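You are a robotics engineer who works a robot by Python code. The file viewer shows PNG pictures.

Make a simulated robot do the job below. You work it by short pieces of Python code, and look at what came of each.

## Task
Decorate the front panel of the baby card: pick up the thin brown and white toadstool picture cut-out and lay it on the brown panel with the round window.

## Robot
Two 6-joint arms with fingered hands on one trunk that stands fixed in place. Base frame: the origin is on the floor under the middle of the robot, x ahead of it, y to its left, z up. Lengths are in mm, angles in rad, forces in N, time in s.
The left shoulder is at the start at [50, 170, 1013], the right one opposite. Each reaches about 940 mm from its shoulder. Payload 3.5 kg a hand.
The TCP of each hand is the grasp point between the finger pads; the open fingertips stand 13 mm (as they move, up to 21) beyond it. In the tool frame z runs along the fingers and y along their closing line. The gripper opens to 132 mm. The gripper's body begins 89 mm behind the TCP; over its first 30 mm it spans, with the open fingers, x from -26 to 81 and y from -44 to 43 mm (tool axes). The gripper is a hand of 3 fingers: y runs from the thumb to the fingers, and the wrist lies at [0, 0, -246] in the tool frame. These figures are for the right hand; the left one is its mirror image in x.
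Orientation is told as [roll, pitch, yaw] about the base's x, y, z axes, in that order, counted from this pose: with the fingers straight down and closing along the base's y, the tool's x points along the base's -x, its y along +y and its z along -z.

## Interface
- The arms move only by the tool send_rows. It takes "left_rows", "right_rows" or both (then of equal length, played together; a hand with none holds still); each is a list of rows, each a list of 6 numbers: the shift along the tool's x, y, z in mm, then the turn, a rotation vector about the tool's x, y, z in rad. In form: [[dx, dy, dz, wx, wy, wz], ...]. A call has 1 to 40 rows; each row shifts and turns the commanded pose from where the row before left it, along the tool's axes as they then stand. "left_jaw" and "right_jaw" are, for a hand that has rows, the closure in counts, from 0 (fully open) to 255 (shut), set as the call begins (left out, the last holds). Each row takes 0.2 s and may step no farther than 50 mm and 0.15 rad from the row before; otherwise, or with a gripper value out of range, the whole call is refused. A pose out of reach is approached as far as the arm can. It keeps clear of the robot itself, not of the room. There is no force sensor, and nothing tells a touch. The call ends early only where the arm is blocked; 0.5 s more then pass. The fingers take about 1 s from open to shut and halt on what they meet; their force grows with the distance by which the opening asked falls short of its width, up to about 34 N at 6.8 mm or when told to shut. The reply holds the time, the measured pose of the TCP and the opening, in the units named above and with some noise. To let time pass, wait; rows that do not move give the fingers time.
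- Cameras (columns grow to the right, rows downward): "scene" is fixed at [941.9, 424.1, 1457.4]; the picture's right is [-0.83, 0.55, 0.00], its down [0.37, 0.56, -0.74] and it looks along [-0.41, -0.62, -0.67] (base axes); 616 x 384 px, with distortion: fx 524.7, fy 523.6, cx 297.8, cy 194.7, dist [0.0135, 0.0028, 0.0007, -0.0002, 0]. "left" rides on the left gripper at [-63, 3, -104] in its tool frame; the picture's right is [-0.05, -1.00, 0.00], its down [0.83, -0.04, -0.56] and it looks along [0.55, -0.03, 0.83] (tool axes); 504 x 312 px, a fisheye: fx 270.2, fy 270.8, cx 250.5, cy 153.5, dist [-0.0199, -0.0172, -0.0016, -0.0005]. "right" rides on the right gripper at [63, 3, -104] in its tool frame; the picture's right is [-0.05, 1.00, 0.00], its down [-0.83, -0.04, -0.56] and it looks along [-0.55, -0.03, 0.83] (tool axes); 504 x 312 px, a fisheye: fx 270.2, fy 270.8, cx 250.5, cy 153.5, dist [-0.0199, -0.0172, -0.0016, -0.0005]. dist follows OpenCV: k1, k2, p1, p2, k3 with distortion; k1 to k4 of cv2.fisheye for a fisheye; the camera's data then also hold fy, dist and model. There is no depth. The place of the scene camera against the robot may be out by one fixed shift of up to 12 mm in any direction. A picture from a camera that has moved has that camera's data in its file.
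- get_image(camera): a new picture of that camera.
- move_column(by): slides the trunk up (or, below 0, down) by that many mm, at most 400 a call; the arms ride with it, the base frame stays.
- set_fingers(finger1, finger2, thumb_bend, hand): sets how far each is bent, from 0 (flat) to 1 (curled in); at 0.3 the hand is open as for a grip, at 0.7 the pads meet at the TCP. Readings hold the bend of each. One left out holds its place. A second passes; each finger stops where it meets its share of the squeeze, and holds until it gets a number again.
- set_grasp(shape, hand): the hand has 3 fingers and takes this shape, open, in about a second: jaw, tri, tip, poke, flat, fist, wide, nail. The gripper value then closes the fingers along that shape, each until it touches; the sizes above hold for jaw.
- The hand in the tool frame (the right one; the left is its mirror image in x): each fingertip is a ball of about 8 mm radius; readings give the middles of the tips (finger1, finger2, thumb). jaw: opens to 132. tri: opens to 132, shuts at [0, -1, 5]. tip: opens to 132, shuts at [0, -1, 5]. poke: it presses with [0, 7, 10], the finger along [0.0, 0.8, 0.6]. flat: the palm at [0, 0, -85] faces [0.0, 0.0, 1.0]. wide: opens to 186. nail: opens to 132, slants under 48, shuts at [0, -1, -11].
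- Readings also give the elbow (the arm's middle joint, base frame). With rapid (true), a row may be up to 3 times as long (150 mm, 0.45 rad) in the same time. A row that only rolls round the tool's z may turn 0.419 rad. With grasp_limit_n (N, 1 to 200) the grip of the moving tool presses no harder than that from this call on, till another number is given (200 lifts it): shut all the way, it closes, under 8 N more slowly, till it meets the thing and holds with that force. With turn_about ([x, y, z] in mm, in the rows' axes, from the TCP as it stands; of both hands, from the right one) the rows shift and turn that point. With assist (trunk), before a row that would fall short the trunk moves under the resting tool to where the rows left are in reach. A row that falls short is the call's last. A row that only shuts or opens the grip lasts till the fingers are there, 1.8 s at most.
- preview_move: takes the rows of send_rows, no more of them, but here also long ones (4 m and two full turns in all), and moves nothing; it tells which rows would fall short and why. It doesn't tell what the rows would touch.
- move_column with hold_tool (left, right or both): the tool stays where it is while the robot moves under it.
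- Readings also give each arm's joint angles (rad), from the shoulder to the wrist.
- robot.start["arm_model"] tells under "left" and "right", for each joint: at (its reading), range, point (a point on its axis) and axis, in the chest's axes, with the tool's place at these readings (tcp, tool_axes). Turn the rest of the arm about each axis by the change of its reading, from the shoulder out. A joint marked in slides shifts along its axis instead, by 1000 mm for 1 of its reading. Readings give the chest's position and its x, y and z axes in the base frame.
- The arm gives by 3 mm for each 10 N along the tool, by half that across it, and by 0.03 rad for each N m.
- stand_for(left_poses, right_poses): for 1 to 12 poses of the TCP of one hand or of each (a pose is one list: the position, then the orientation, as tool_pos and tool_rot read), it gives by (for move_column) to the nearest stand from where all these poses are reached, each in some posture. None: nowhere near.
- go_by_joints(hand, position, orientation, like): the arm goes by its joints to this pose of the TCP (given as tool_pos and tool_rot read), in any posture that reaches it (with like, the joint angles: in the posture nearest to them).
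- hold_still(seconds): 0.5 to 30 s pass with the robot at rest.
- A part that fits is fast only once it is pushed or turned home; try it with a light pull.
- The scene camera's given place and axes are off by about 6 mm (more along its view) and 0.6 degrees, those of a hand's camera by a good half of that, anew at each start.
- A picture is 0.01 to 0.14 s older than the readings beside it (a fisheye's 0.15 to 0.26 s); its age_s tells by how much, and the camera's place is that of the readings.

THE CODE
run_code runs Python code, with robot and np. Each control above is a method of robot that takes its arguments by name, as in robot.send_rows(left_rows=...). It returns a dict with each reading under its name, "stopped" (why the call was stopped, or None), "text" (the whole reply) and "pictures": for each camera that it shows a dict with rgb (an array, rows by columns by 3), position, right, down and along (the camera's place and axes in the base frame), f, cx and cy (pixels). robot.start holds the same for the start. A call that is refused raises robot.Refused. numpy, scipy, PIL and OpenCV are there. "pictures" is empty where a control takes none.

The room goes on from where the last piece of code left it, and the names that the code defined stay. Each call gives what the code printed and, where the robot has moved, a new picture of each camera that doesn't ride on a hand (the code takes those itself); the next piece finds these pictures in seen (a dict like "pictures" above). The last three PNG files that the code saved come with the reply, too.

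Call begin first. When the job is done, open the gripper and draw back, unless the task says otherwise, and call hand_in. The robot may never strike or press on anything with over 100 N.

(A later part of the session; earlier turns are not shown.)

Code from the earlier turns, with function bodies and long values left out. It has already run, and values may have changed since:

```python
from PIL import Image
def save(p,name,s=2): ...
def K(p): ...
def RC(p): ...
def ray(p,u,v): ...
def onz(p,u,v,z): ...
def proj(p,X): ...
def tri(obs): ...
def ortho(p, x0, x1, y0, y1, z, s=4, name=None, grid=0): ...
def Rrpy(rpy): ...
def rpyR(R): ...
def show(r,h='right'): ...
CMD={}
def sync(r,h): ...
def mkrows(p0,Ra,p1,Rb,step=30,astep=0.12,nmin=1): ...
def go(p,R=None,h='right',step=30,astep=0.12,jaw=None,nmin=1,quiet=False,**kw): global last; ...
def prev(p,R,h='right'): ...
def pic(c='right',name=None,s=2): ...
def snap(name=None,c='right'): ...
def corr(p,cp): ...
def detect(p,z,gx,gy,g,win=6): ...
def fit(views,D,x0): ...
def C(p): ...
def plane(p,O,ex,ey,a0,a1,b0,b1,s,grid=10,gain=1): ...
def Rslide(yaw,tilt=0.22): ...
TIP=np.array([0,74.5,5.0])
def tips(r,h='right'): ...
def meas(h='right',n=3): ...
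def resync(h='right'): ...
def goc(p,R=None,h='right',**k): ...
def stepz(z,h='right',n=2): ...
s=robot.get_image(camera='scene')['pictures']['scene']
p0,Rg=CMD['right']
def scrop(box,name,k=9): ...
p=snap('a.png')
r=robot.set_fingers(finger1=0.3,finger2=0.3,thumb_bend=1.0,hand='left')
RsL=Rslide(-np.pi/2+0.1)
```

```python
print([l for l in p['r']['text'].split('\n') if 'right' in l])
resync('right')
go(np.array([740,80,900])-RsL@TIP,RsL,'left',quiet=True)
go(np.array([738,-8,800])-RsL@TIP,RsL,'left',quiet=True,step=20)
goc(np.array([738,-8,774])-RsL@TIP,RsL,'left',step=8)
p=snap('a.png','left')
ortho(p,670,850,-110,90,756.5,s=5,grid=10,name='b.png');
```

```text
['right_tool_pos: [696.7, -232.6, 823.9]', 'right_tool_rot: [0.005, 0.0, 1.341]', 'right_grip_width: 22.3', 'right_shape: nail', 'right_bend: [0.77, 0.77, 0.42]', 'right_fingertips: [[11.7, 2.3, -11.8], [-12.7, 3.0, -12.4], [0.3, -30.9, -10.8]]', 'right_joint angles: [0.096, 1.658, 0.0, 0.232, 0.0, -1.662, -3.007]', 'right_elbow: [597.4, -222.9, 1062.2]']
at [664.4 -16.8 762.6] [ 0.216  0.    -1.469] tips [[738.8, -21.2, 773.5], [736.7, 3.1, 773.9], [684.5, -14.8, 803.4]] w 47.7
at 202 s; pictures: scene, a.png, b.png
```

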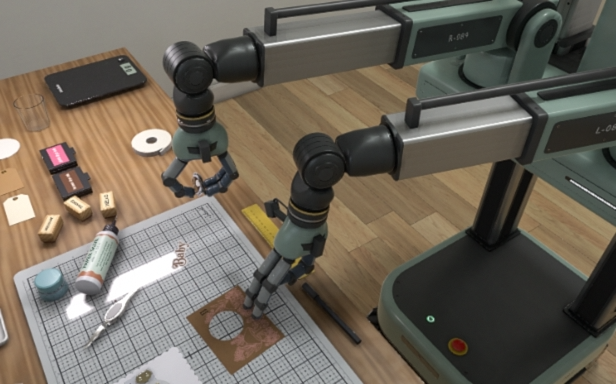

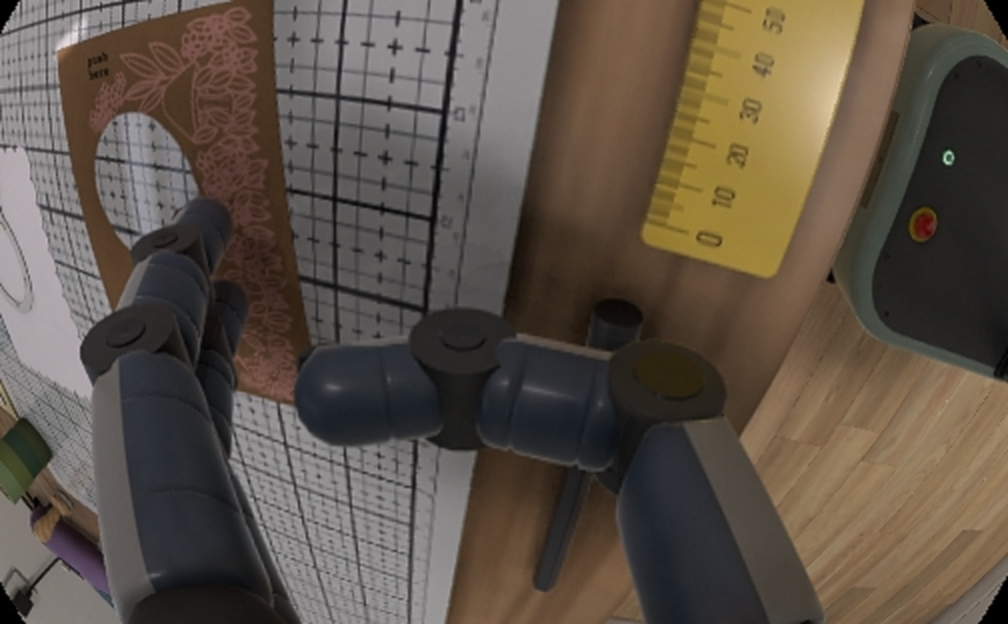

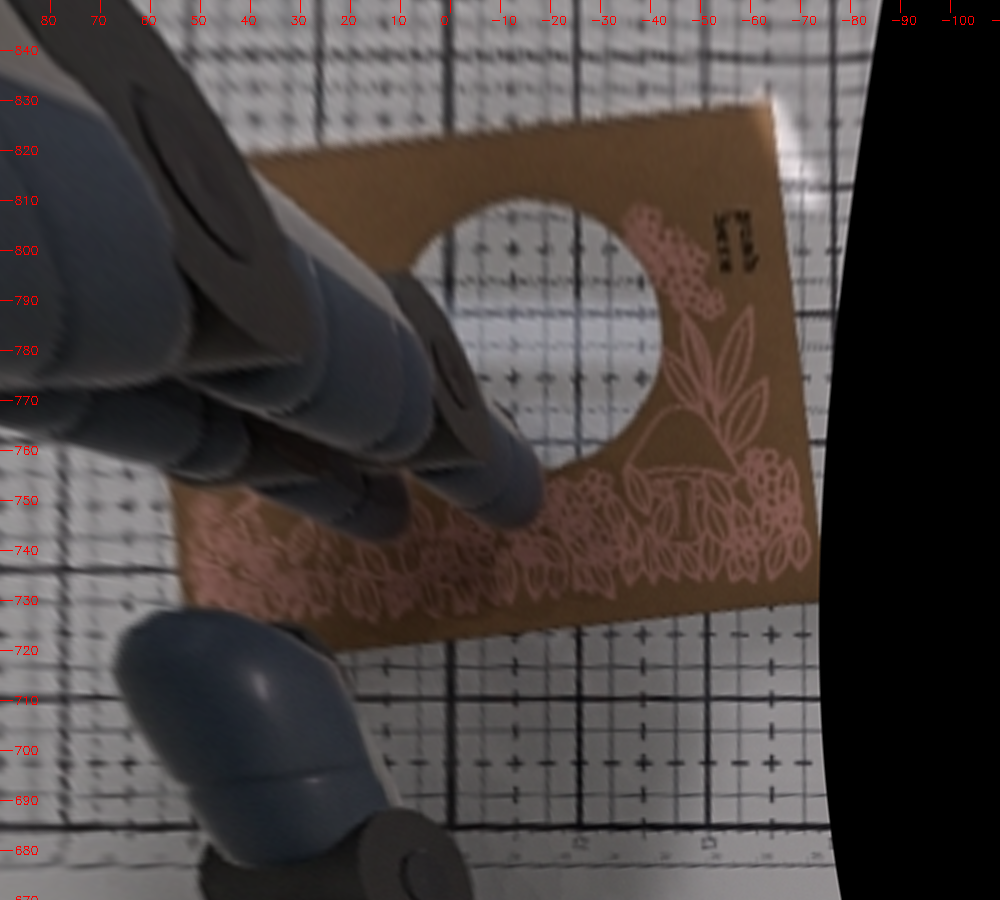

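```python
for z in [768,766,764.5,763.5,762.5]:
    stepz(z-(RsL@TIP)[2],'left',n=1)
go(np.array([723,-12,762.5])-RsL@TIP,RsL,'left',step=3)
p=snap('a.png','left')
ortho(p,670,850,-110,90,756.5,s=5,grid=10,name='b.png');
```

```text
cmd 756.6 meas [664.5 -14.  756.5] dz -0.1 [ 0.216  0.    -1.469] tipz [767.4 767.8 797.3] t [[-11.9, 74.2, 5.1], [12.4, 74.7, 4.8], [-0.1, 28.5, -35.5]] [0.3, 0.3, 1.0]
cmd 754.6 meas [664.9 -14.5 754.3] dz -0.3 [ 0.216  0.    -1.469] tipz [765.2 765.6 795.1] t [[-11.9, 74.2, 5.1], [12.4, 74.7, 4.8], [-0.1, 28.5, -35.5]] [0.3, 0.3, 1.0]
cmd 753.1 meas [664.5 -15.9 752.4] dz -0.7 [ 0.216  0.    -1.469] tipz [763.3 763.7 793.2] t [[-11.9, 74.2, 5.1], [12.4, 74.7, 4.8], [-0.1, 28.5, -35.5]] [0.3, 0.3, 1.0]
cmd 752.1 meas [662.3 -15.9 751.5] dz -0.6 [ 0.22   0.    -1.472] tipz [763.6 762.1 792.4] t [[-12.7, 75.8, 4.6], [11.7, 75.1, 5.9], [-0.1, 28.5, -35.5]] [0.29, 0.29, 1.0]
cmd 751.1 meas [664.6 -14.5 752. ] dz 0.9 [ 0.222  0.    -1.472] tipz [764.2 762.8 792.9] t [[-12.7, 75.8, 4.6], [11.7, 75.1, 5.9], [-0.1, 28.5, -35.5]] [0.29, 0.29, 1.0]
t 208.7 stop None pos [650.4, -19.3, 751.7] rot [0.22, 0.0, -1.47] w 48.3 bend [0.29, 0.29, 1.0] tips [[-12.7, 75.8, 4.6], [11.7, 75.1, 5.9], [-0.1, 28.5, -35.5]]
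at 209 s; pictures: scene, a.png, b.png
```

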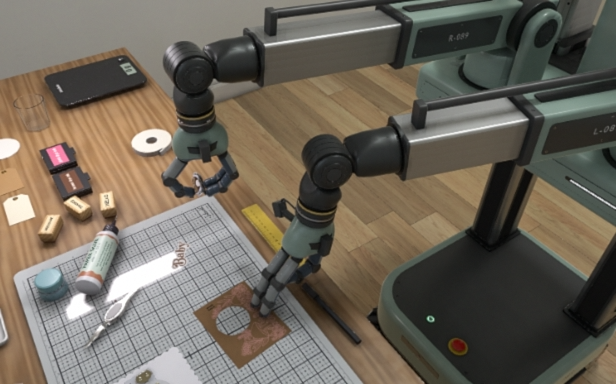

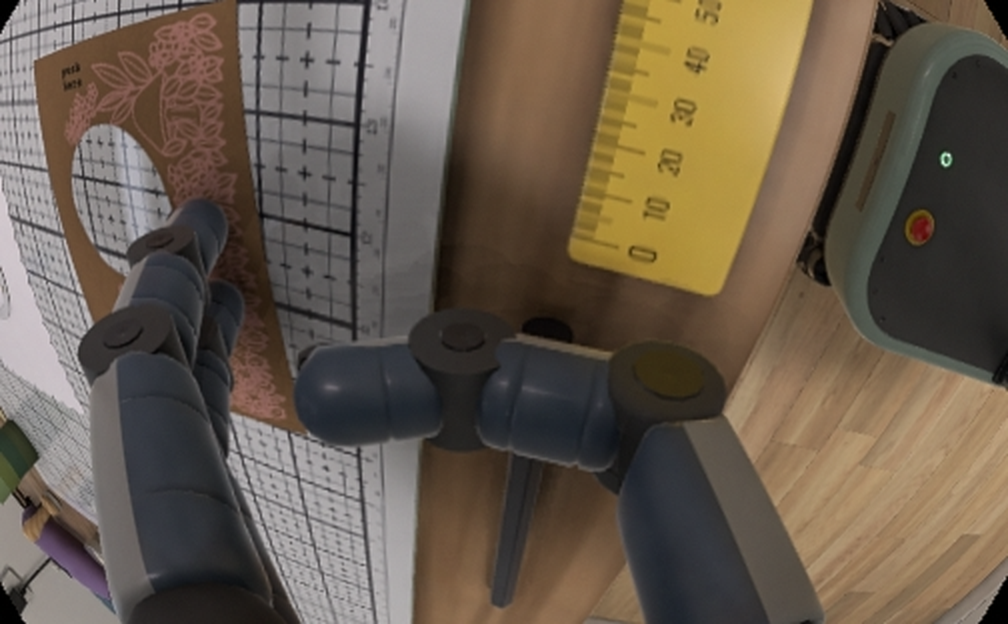

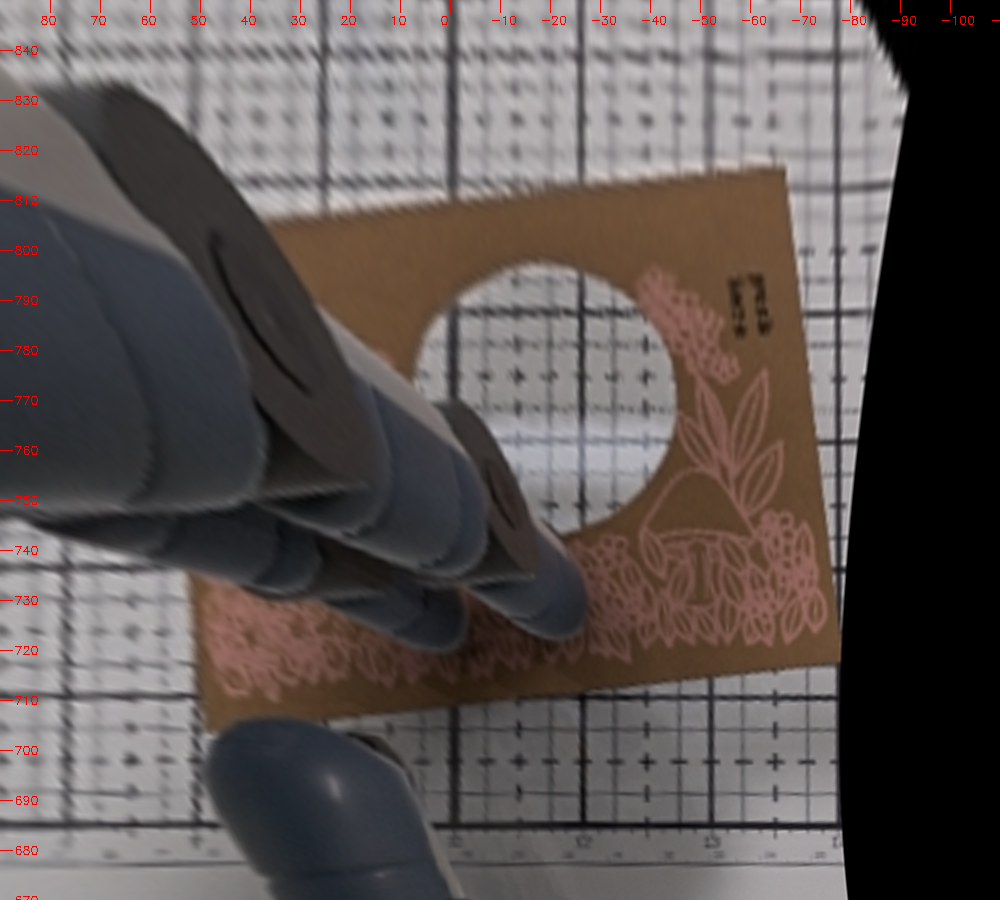

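```python
go(np.array([704,-17,762.5])-RsL@TIP,RsL,'left',step=3)
go(np.array([704,-17,770])-RsL@TIP,RsL,'left',step=2,quiet=True)
go(np.array([700,0,860])-RsL@TIP,RsL,'left',step=20,quiet=True)
go([580,320,930],RsL,'left')
Rp=Rrpy([0.012,0,1.35])
go([712,-100,820],Rp,step=12)
print(prev([718,12,800],[0.012,0,1.68]));print(prev([718,12,754],[0.012,0,1.66]))
p=snap('a.png');show(p['r'])
ortho(C(p),660,830,-110,90,756.5,s=5,grid=10,name='b.png');
```

```text
t 211.1 stop None pos [629.2, -24.3, 751.4] rot [0.22, 0.0, -1.47] w 48.6 bend [0.29, 0.29, 1.0] tips [[-12.7, 75.8, 4.6], [11.7, 75.1, 5.9], [-0.1, 28.5, -35.5]]
t 217.3 stop None pos [579.9, 320.2, 930.1] rot [0.216, -0.001, -1.469] w 48.2 bend [0.3, 0.3, 1.0] tips [[-12.0, 74.1, 5.1], [11.6, 73.1, 4.9], [-0.1, 28.5, -35.5]]
t 220.1 stop None pos [710.7, -101.1, 820.2] rot [0.012, 0.0, 1.347] w 22.3 bend [0.77, 0.77, 0.42] tips [[11.7, 2.3, -11.8], [-12.7, 3.0, -12.4], [0.3, -30.9, -10.8]]
every row is in reach
right fingertips at the last pose, as now bent (base frame): [[716.0, 0.0, 813.0], [714.0, 24.0, 813.0], [748.0, 15.0, 812.0]]
every row is in reach
right fingertips at the last pose, as now bent (base frame): [[716.0, 0.0, 767.0], [714.0, 24.0, 767.0], [748.0, 15.0, 766.0]]
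t 220.7 stop None pos [710.9, -100.9, 819.7] rot [0.012, -0.002, 1.347] w 22.3 bend [0.77, 0.77, 0.42] tips [[11.7, 2.3, -11.8], [-12.7, 3.0, -12.4], [0.3, -30.9, -10.8]]
at 221 s; pictures: scene, a.png, b.png
```

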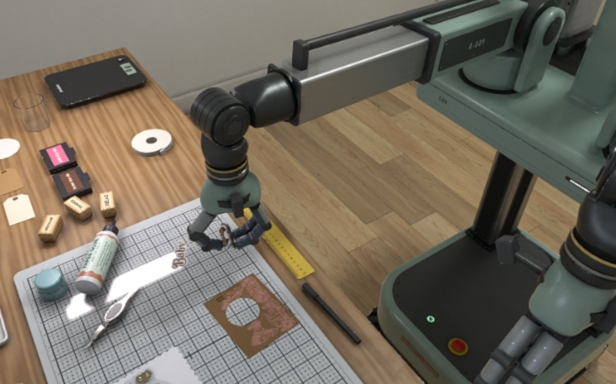

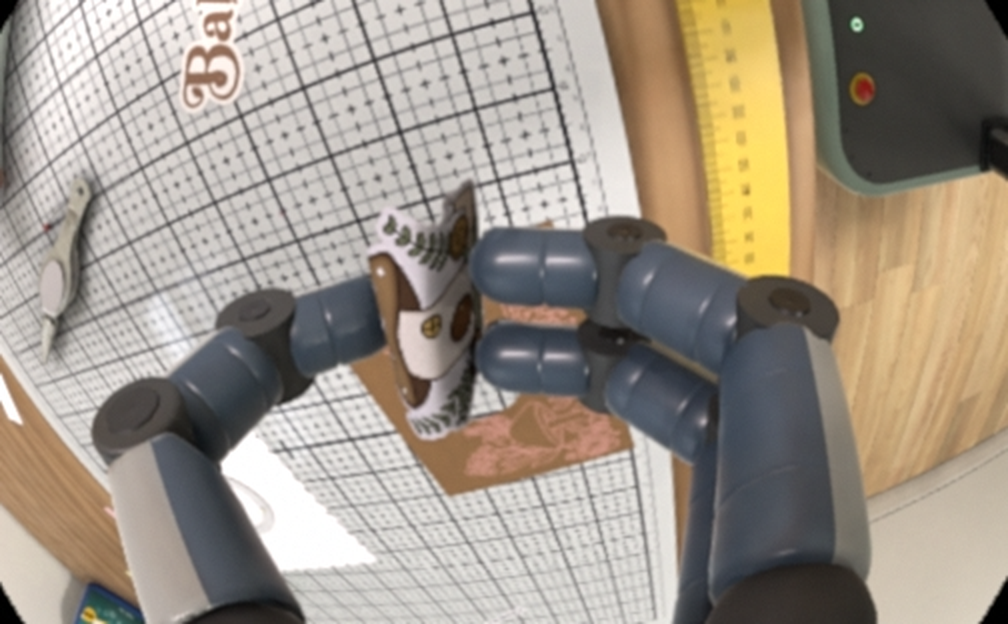

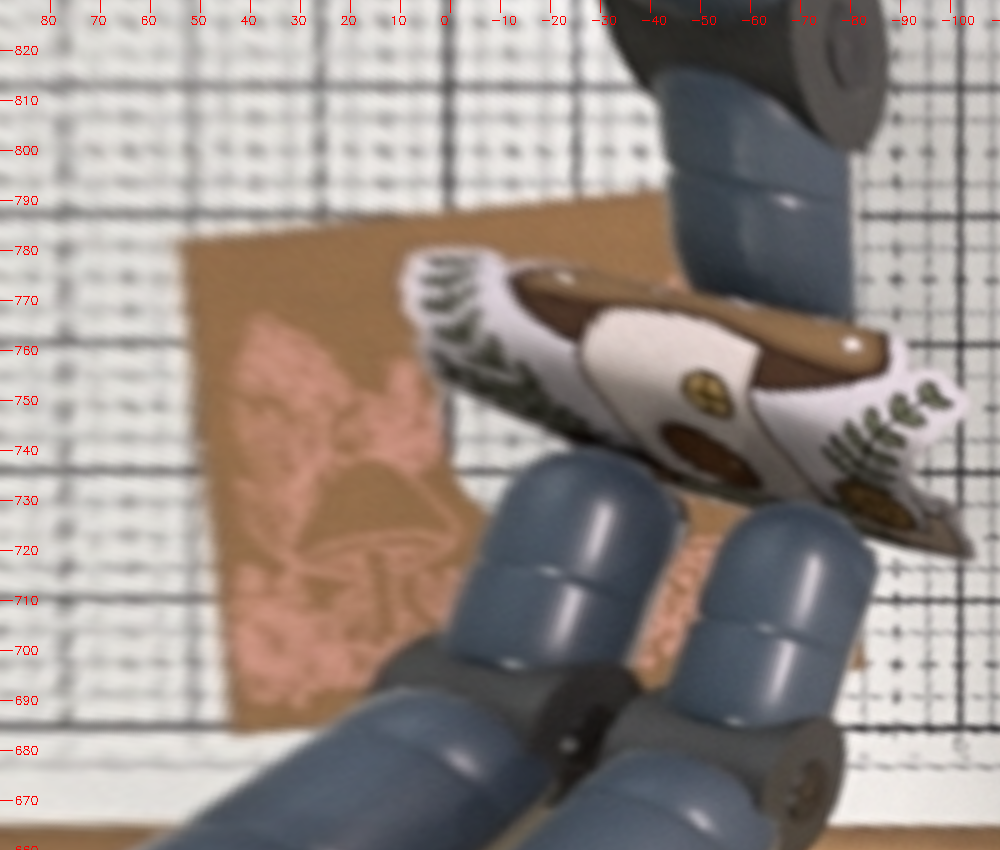

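```python
go([717,13,800],[0.012,0,1.5],step=12,astep=0.04)
go([717,13,780],[0.012,0,1.66],step=8,astep=0.03)
goc([717,13,760],[0.008,0,1.66],step=5)
p=snap('a.png');show(p['r'])
ortho(C(p),660,790,-60,70,756.8,s=7,grid=10,name='b.png');
```

```text
t 223.2 stop None pos [716.4, 14.7, 800.5] rot [0.012, 0.002, 1.496] w 22.3 bend [0.77, 0.77, 0.42] tips [[11.7, 2.3, -11.8], [-12.7, 3.0, -12.4], [0.3, -30.9, -10.8]]
t 224.8 stop None pos [716.4, 13.0, 780.7] rot [0.012, 0.001, 1.656] w 22.3 bend [0.77, 0.77, 0.42] tips [[11.7, 2.3, -11.8], [-12.7, 3.0, -12.4], [0.3, -30.9, -10.8]]
at [715.6  12.  760.1] [0.000e+00 1.000e-03 1.664e+00] tips [[714.4, 0.1, 771.9], [711.4, 24.4, 772.5], [746.4, 14.6, 770.9]] w 22.3
t 230.1 stop None pos [715.6, 12.0, 760.1] rot [0.0, 0.001, 1.664] w 22.3 bend [0.77, 0.77, 0.42] tips [[11.7, 2.3, -11.8], [-12.7, 3.0, -12.4], [0.3, -30.9, -10.8]]
at 230 s; pictures: scene, a.png, b.png
```

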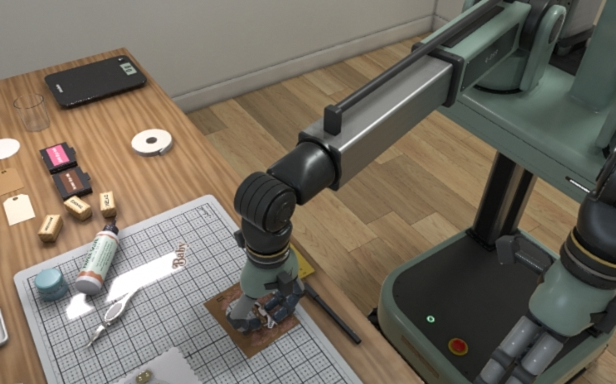

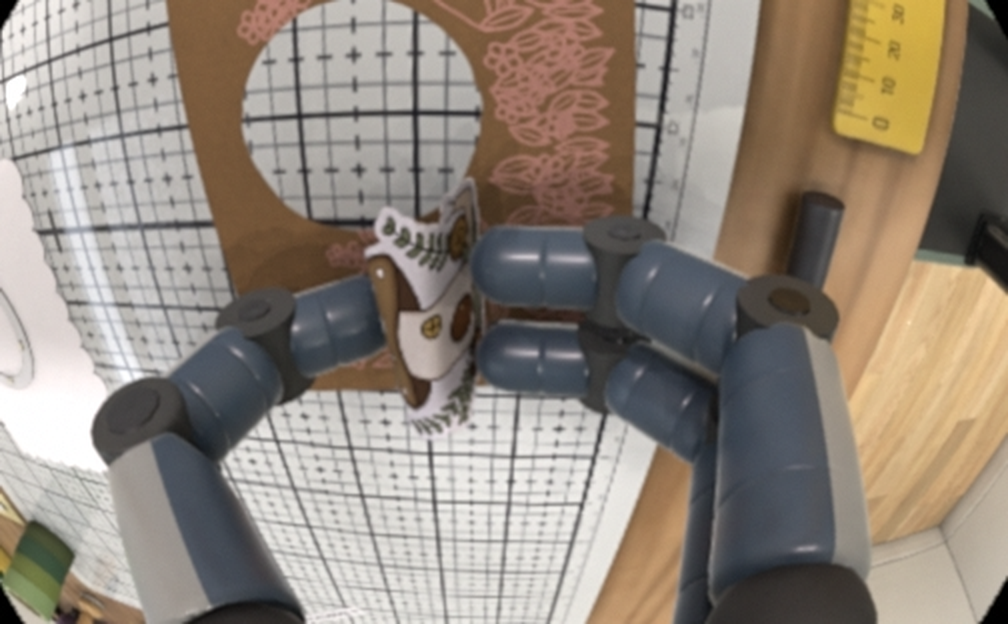

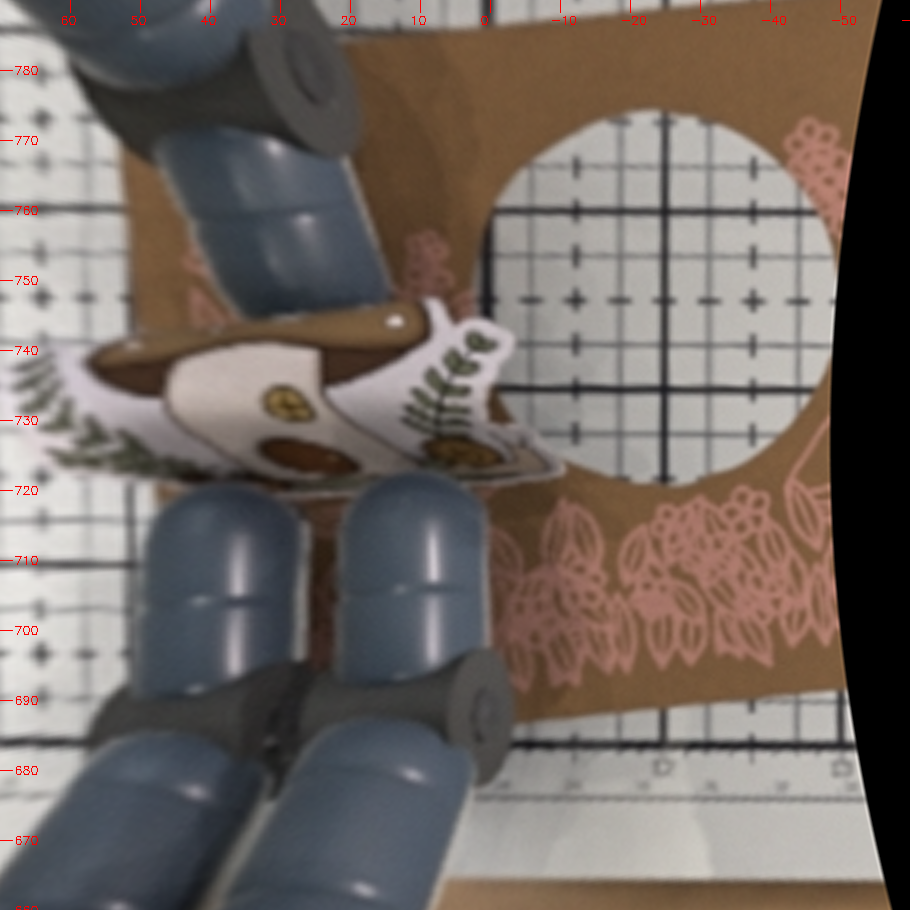

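```python
for z in [757,755,754,753.2]:
    stepz(z,n=1)
p=snap('a.png')
r=robot.send_rows(right_rows=[[0]*6]*3,right_jaw=208);show(r)
p=snap('b.png');show(p['r'])
```

```text
cmd 757.0 meas [716.4  12.1 757.3] dz 0.3 [0.000e+00 1.000e-03 1.664e+00] tipz [769.1 769.7 768.1] t [[11.7, 2.3, -11.8], [-12.7, 3.0, -12.4], [0.3, -30.9, -10.8]] [0.77, 0.77, 0.42]
cmd 755.0 meas [716.1  12.4 755.2] dz 0.2 [0.000e+00 1.000e-03 1.664e+00] tipz [767.  767.6 766. ] t [[11.7, 2.3, -11.8], [-12.7, 3.0, -12.4], [0.3, -30.9, -10.8]] [0.77, 0.77, 0.42]
cmd 754.0 meas [716.3  12.6 754.9] dz 0.9 [-1.000e-03  1.000e-03  1.664e+00] tipz [766.7 767.3 765.7] t [[11.7, 2.3, -11.8], [-12.7, 3.0, -12.4], [0.3, -30.9, -10.8]] [0.77, 0.77, 0.42]
cmd 753.2 meas [715.5  11.4 753.4] dz 0.2 [-0.004  0.003  1.665] tipz [765.2 765.7 764.4] t [[11.7, 2.3, -11.8], [-12.7, 3.0, -12.4], [0.3, -30.5, -10.9]] [0.77, 0.77, 0.42]
t 235.7 stop None pos [715.4, 11.8, 752.9] rot [-0.002, 0.003, 1.665] w 19.7 bend [0.77, 0.77, 0.42] tips [[11.9, 1.3, -10.0], [-12.3, 1.2, -10.8], [0.5, -28.3, -11.9]]
t 236.3 stop None pos [716.3, 10.5, 752.5] rot [-0.002, 0.003, 1.665] w 19.2 bend [0.77, 0.77, 0.42] tips [[11.9, 1.3, -10.0], [-12.3, 1.2, -10.8], [0.6, -27.1, -12.1]]
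at 236 s; pictures: scene, a.png, b.png
```

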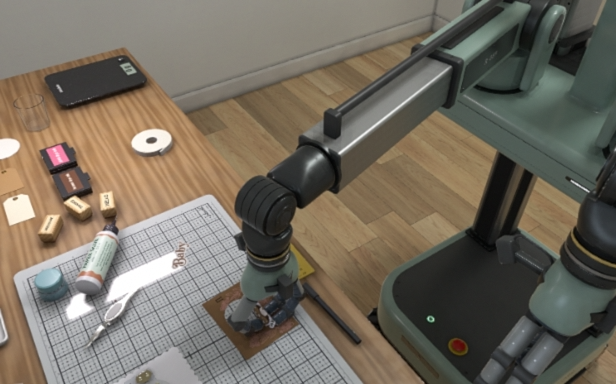

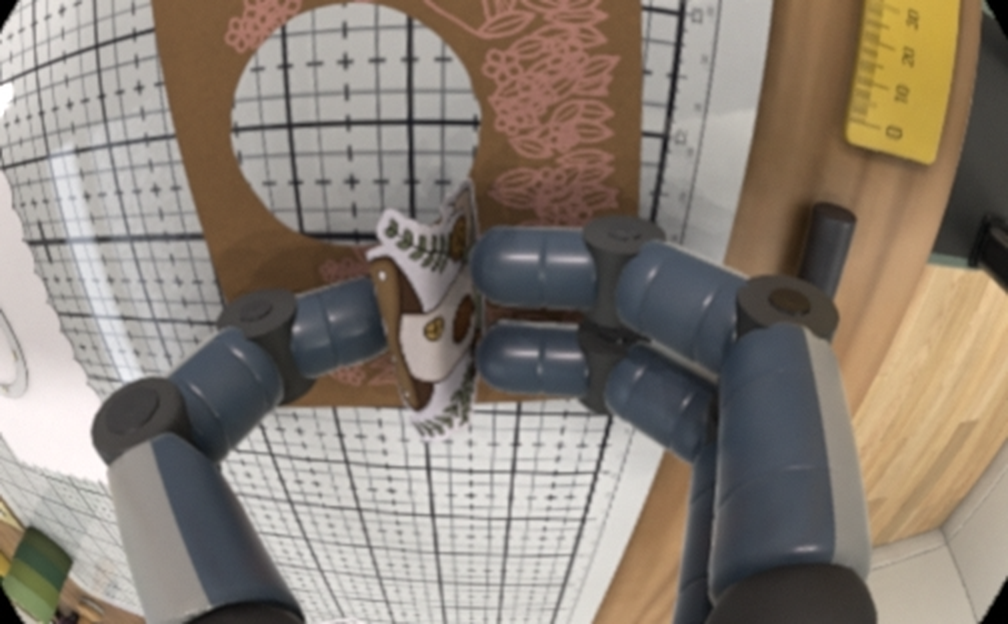

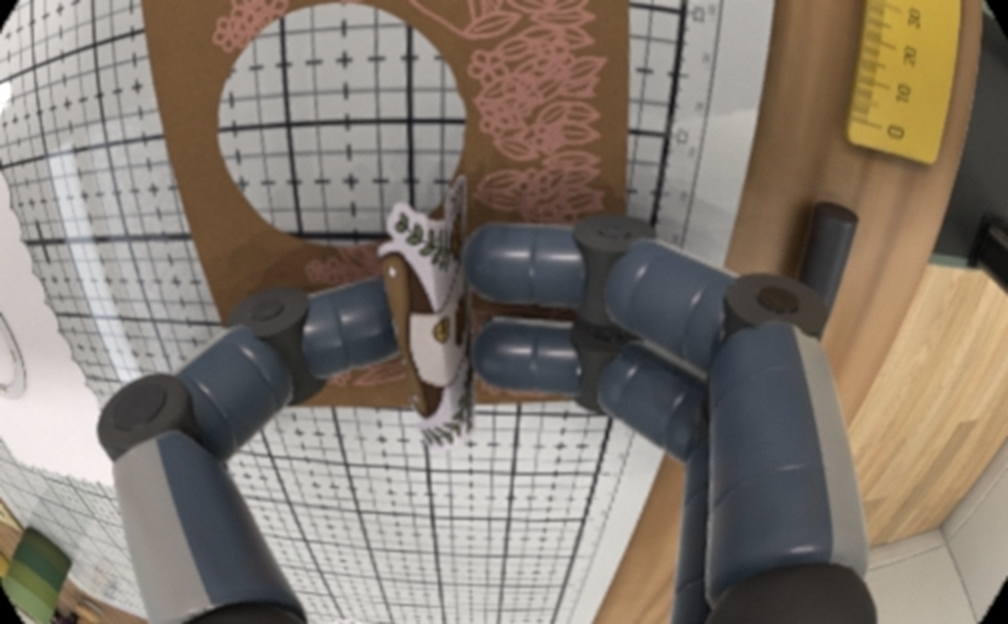

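```python
stepz(754.0,n=1)
r=robot.send_rows(right_rows=[[0]*6]*3,right_jaw=194);show(r)
p=snap('b.png');show(p['r'])
```

```text
cmd 754.0 meas [716.6  11.7 753.3] dz -0.7 [0.    0.    1.665] tipz [763.3 764.1 765.4] t [[11.9, 1.3, -10.0], [-12.3, 1.2, -10.8], [0.6, -27.1, -12.1]] [0.77, 0.77, 0.42]
t 238.4 stop None pos [716.7, 11.7, 753.2] rot [0.0, 0.0, 1.665] w 29.5 bend [0.65, 0.66, 0.48] tips [[12.2, 23.3, -10.9], [-12.6, 23.2, -10.6], [0.0, -25.1, -12.2]]
t 239.1 stop None pos [716.7, 11.7, 753.2] rot [0.0, 0.0, 1.665] w 29.5 bend [0.65, 0.65, 0.48] tips [[12.2, 23.3, -10.9], [-12.6, 23.2, -10.6], [0.0, -25.1, -12.2]]
at 239 s; pictures: scene, b.png
```

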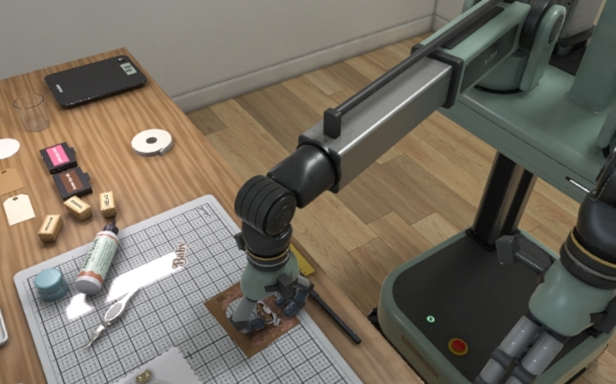

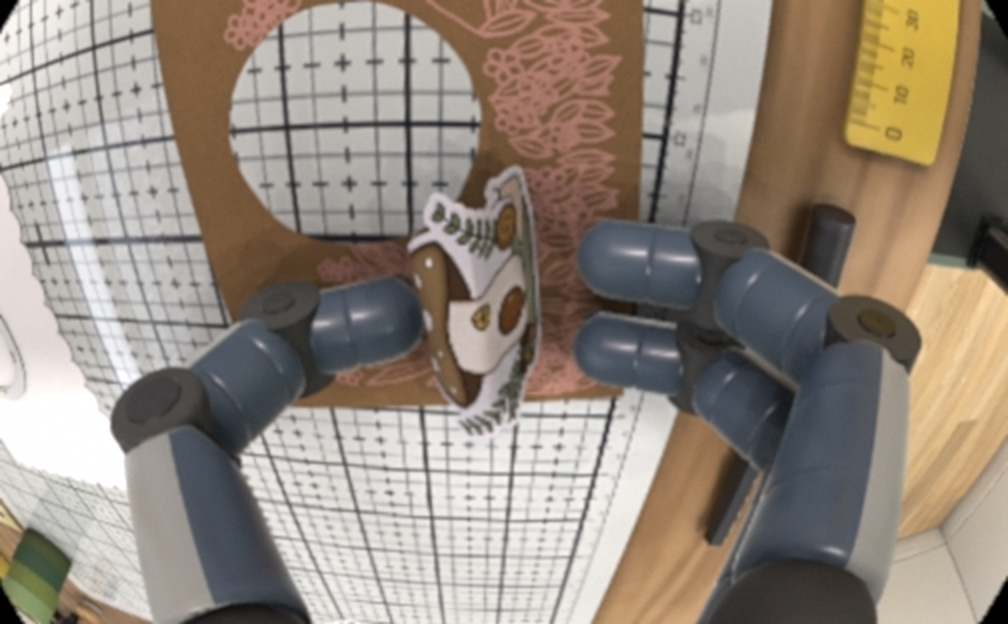

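```python
ims=[]
for j,z in [(182,754.3),(171,754.6),(160,755.5)]:
    go([717,13,z],quiet=True)
    r=robot.send_rows(right_rows=[[0]*6]*3,right_jaw=j)
    p=snap();show(p['r']);ims.append(np.array(p['rgb'])[40:260,110:400])
robot.hold_still(seconds=3);p=snap();ims.append(np.array(p['rgb'])[40:260,110:400])
im=Image.fromarray(np.vstack([np.hstack(ims[:2]),np.hstack(ims[2:])]).astype(np.uint8));im.resize((int(im.width*2.5),int(im.height*2.5)),Image.LANCZOS).save('a.png')
scrop((200,260,320,370),'b.png');
```

```text
t 241.2 stop None pos [716.7, 11.7, 753.3] rot [0.0, 0.0, 1.665] w 35.3 bend [0.63, 0.63, 0.46] tips [[11.4, 27.5, -10.9], [-12.3, 26.4, -11.8], [-0.3, -27.6, -12.0]]
t 243.3 stop None pos [716.7, 11.7, 753.4] rot [0.0, 0.0, 1.665] w 40.5 bend [0.61, 0.61, 0.42] tips [[11.8, 29.2, -11.8], [-11.9, 28.8, -11.7], [0.2, -30.7, -12.2]]
t 245.5 stop None pos [716.3, 11.3, 754.7] rot [0.0, 0.0, 1.665] w 49.5 bend [0.59, 0.58, 0.42] tips [[12.0, 31.9, -9.5], [-12.9, 32.0, -10.4], [-0.1, -33.0, -10.8]]
at 249 s; pictures: scene, a.png, b.png
```

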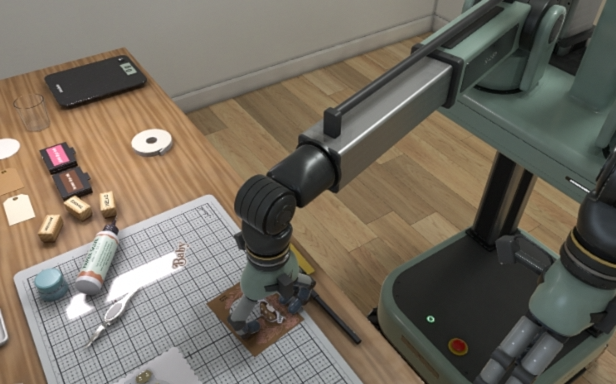

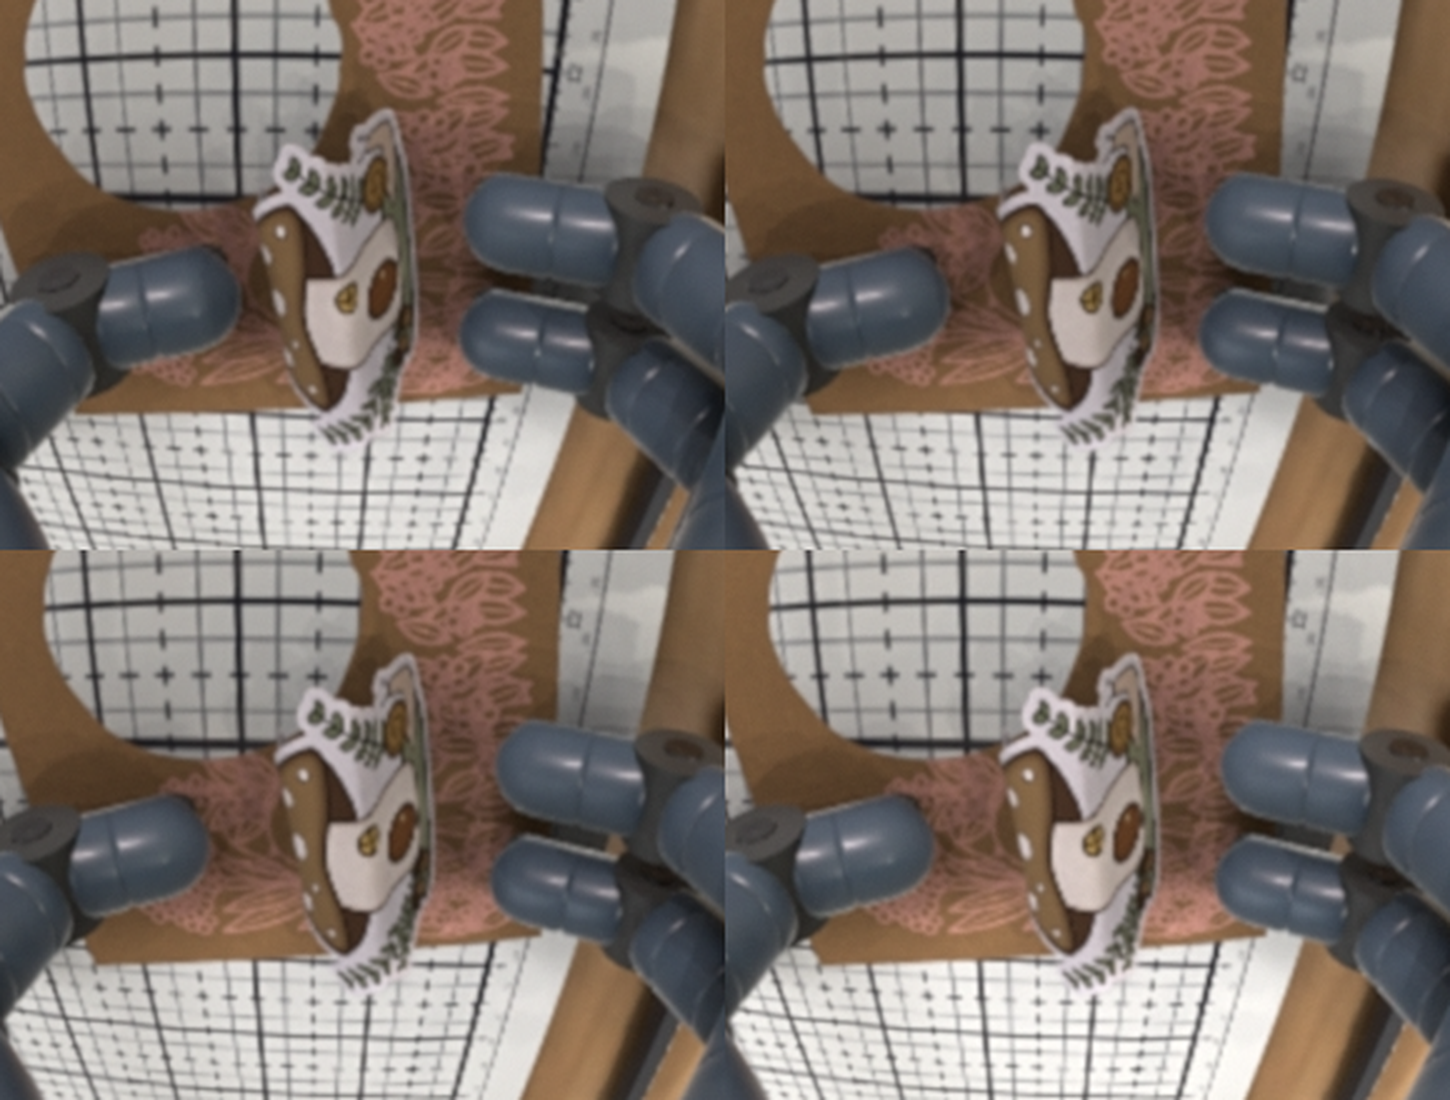

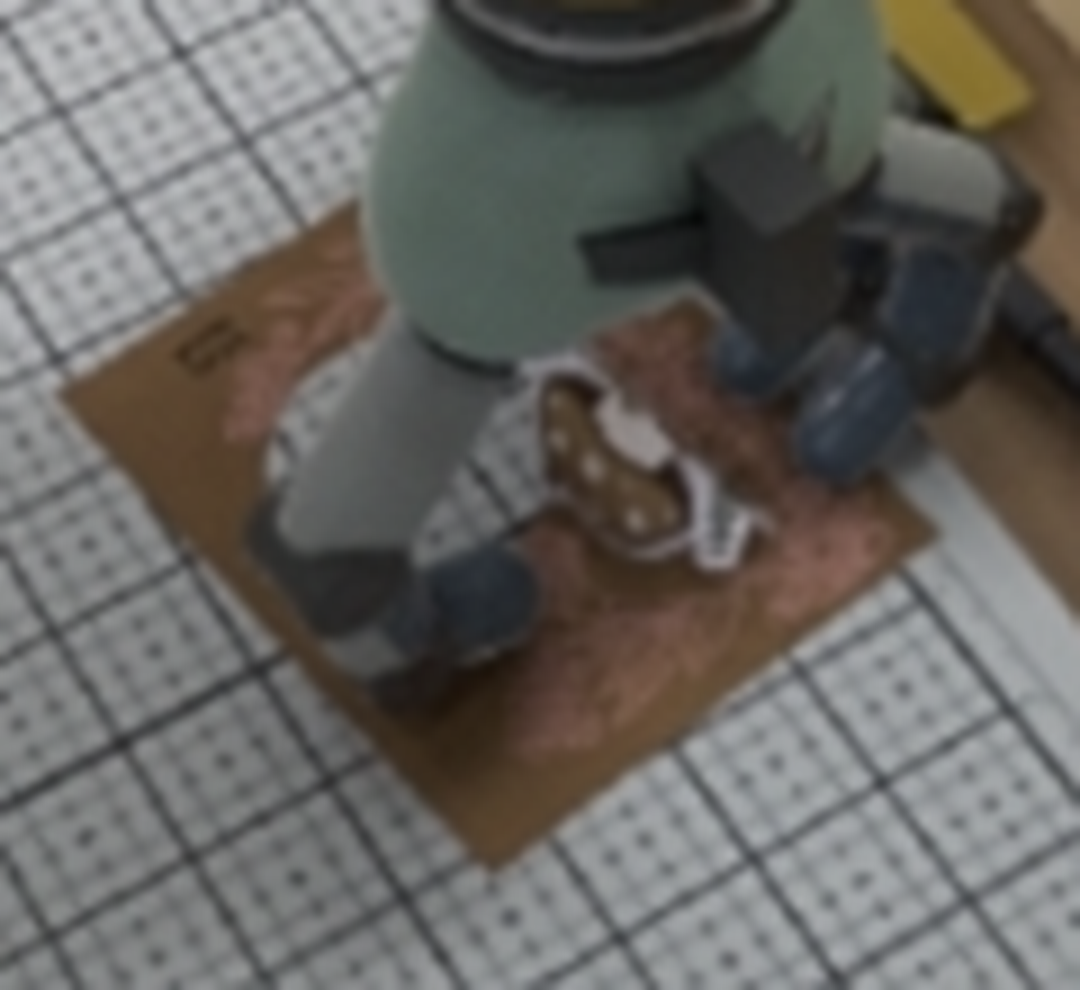

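```python
go([717,13,762],step=2,quiet=True)
go([717,13,800],step=8,quiet=True)
V1=snap('a.png')
go([700,-30,800],[0,0,1.55],step=10,jaw=0)
V2=snap('b.png')
scrop((200,260,320,370),'c.png');
```

```text
t 253.8 stop None pos [699.0, -33.0, 799.5] rot [0.0, -0.001, 1.558] w 130.4 bend [0.3, 0.3, 0.31] tips [[11.9, 75.2, 4.4], [-11.5, 74.0, 5.3], [0.6, -74.5, 3.9]]
at 254 s; pictures: scene, a.png, b.png, c.png
```

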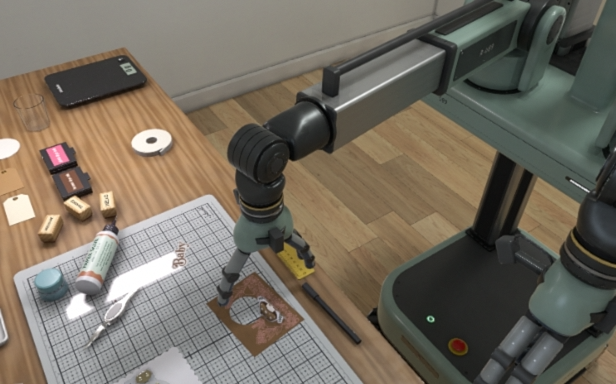

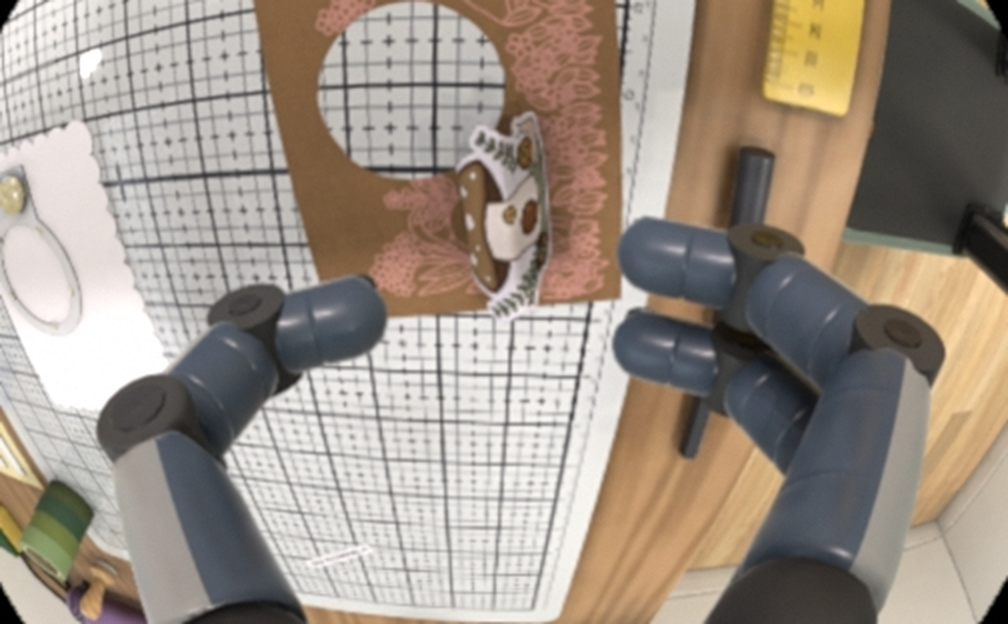

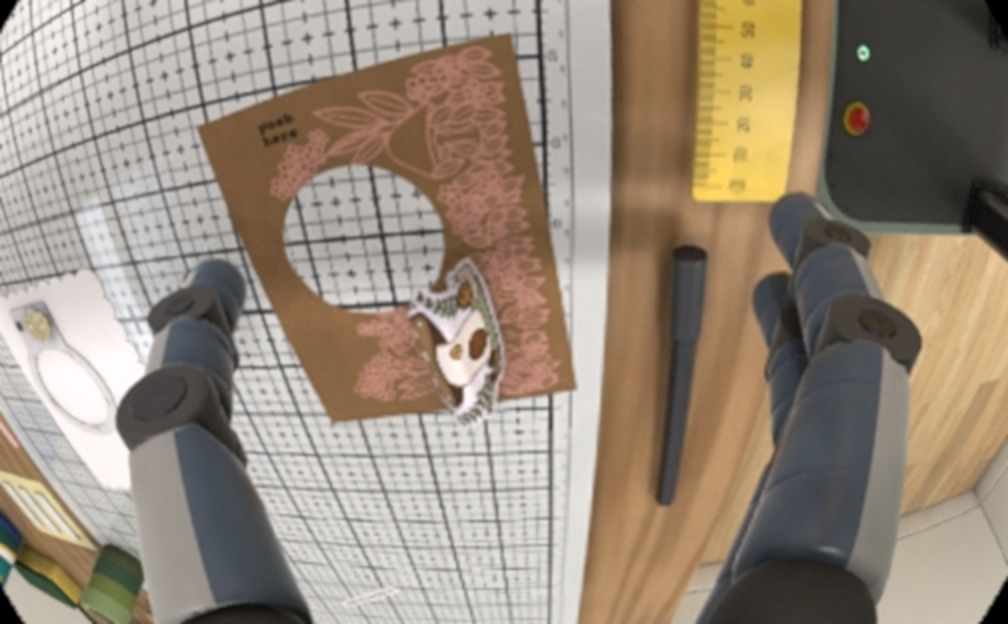

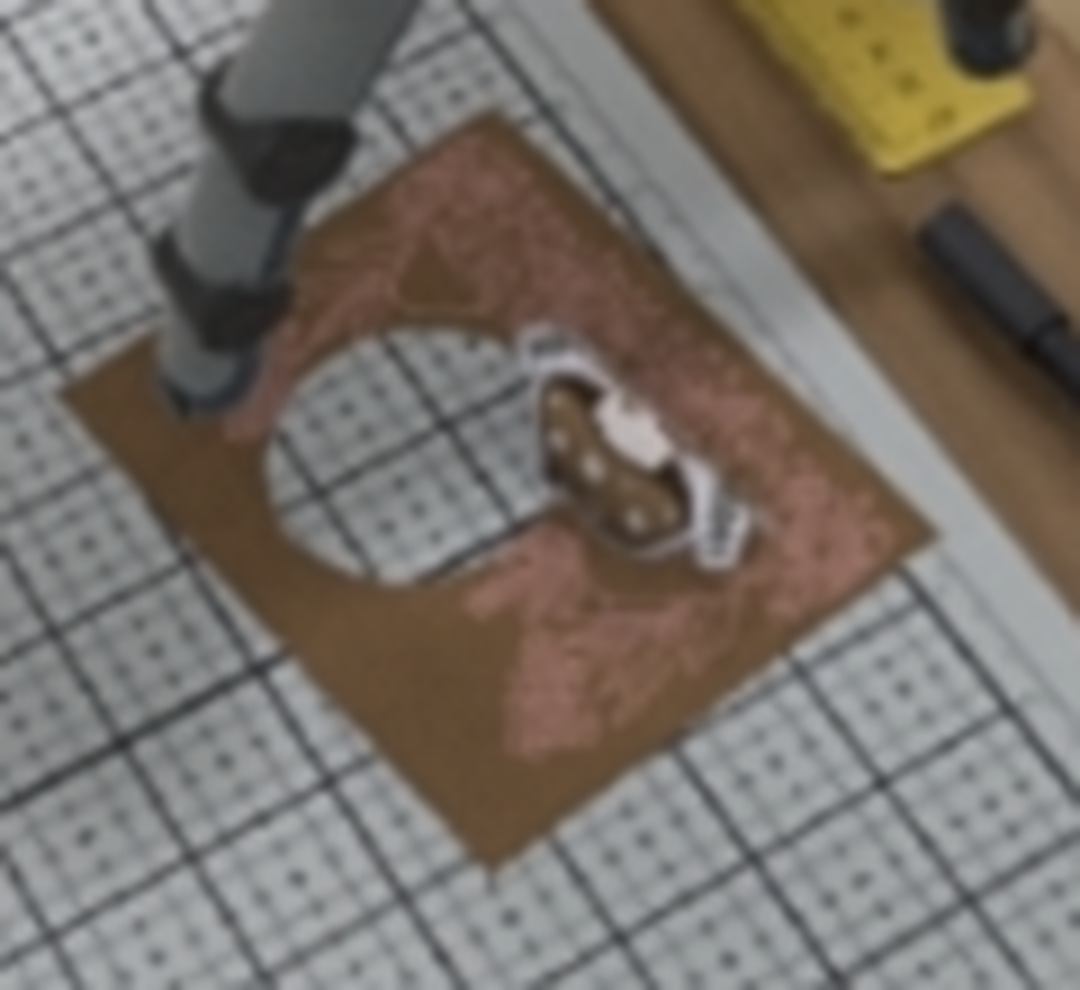

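```python
r=robot.set_grasp(shape='jaw',hand='right')
Rv=Rrpy([0,-0.75,1.3]);print(Rv.round(2))
cam=np.array([727,-115,822.])
Pv=cam-Rv@np.array([63,3,-104]);print(Pv)
print(prev([Pv[0],Pv[1]-30,850],Rrpy([0,-0.3,1.3])));print(prev(Pv,Rv))
```

```text
[[-0.2  -0.96  0.18]
 [-0.71  0.27  0.66]
 [-0.68  0.   -0.73]]
[761.18451449  -3.07887906 788.84759952]
every row is in reach
right fingertips at the last pose, as now bent (base frame): [[686.0, -25.0, 841.0], [692.0, -3.0, 848.0], [833.0, -53.0, 846.0]]
every row is in reach
right fingertips at the last pose, as now bent (base frame): [[687.0, 10.0, 776.0], [692.0, 27.0, 792.0], [833.0, -22.0, 786.0]]
at 255 s; pictures: scene
```

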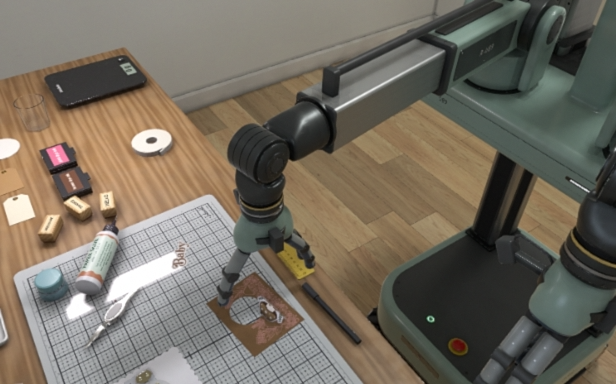

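```python
go([700,-45,830],[0,0,1.4],quiet=True)
Pv2=Pv+[-3,-42,0]
go(Pv2+[0,0,35],Rv,quiet=True)
go(Pv2,Rv,step=10)
V3=snap('a.png');save(V3,'a.png',3)
```

```text
t 259.3 stop None pos [757.9, -46.3, 797.8] rot [0.008, -0.743, 1.288] w 130.4 bend [0.3, 0.3, 0.31] tips [[11.9, 75.2, 4.4], [-11.5, 74.0, 5.3], [0.6, -74.5, 3.9]]
at 260 s; pictures: scene, a.png
```

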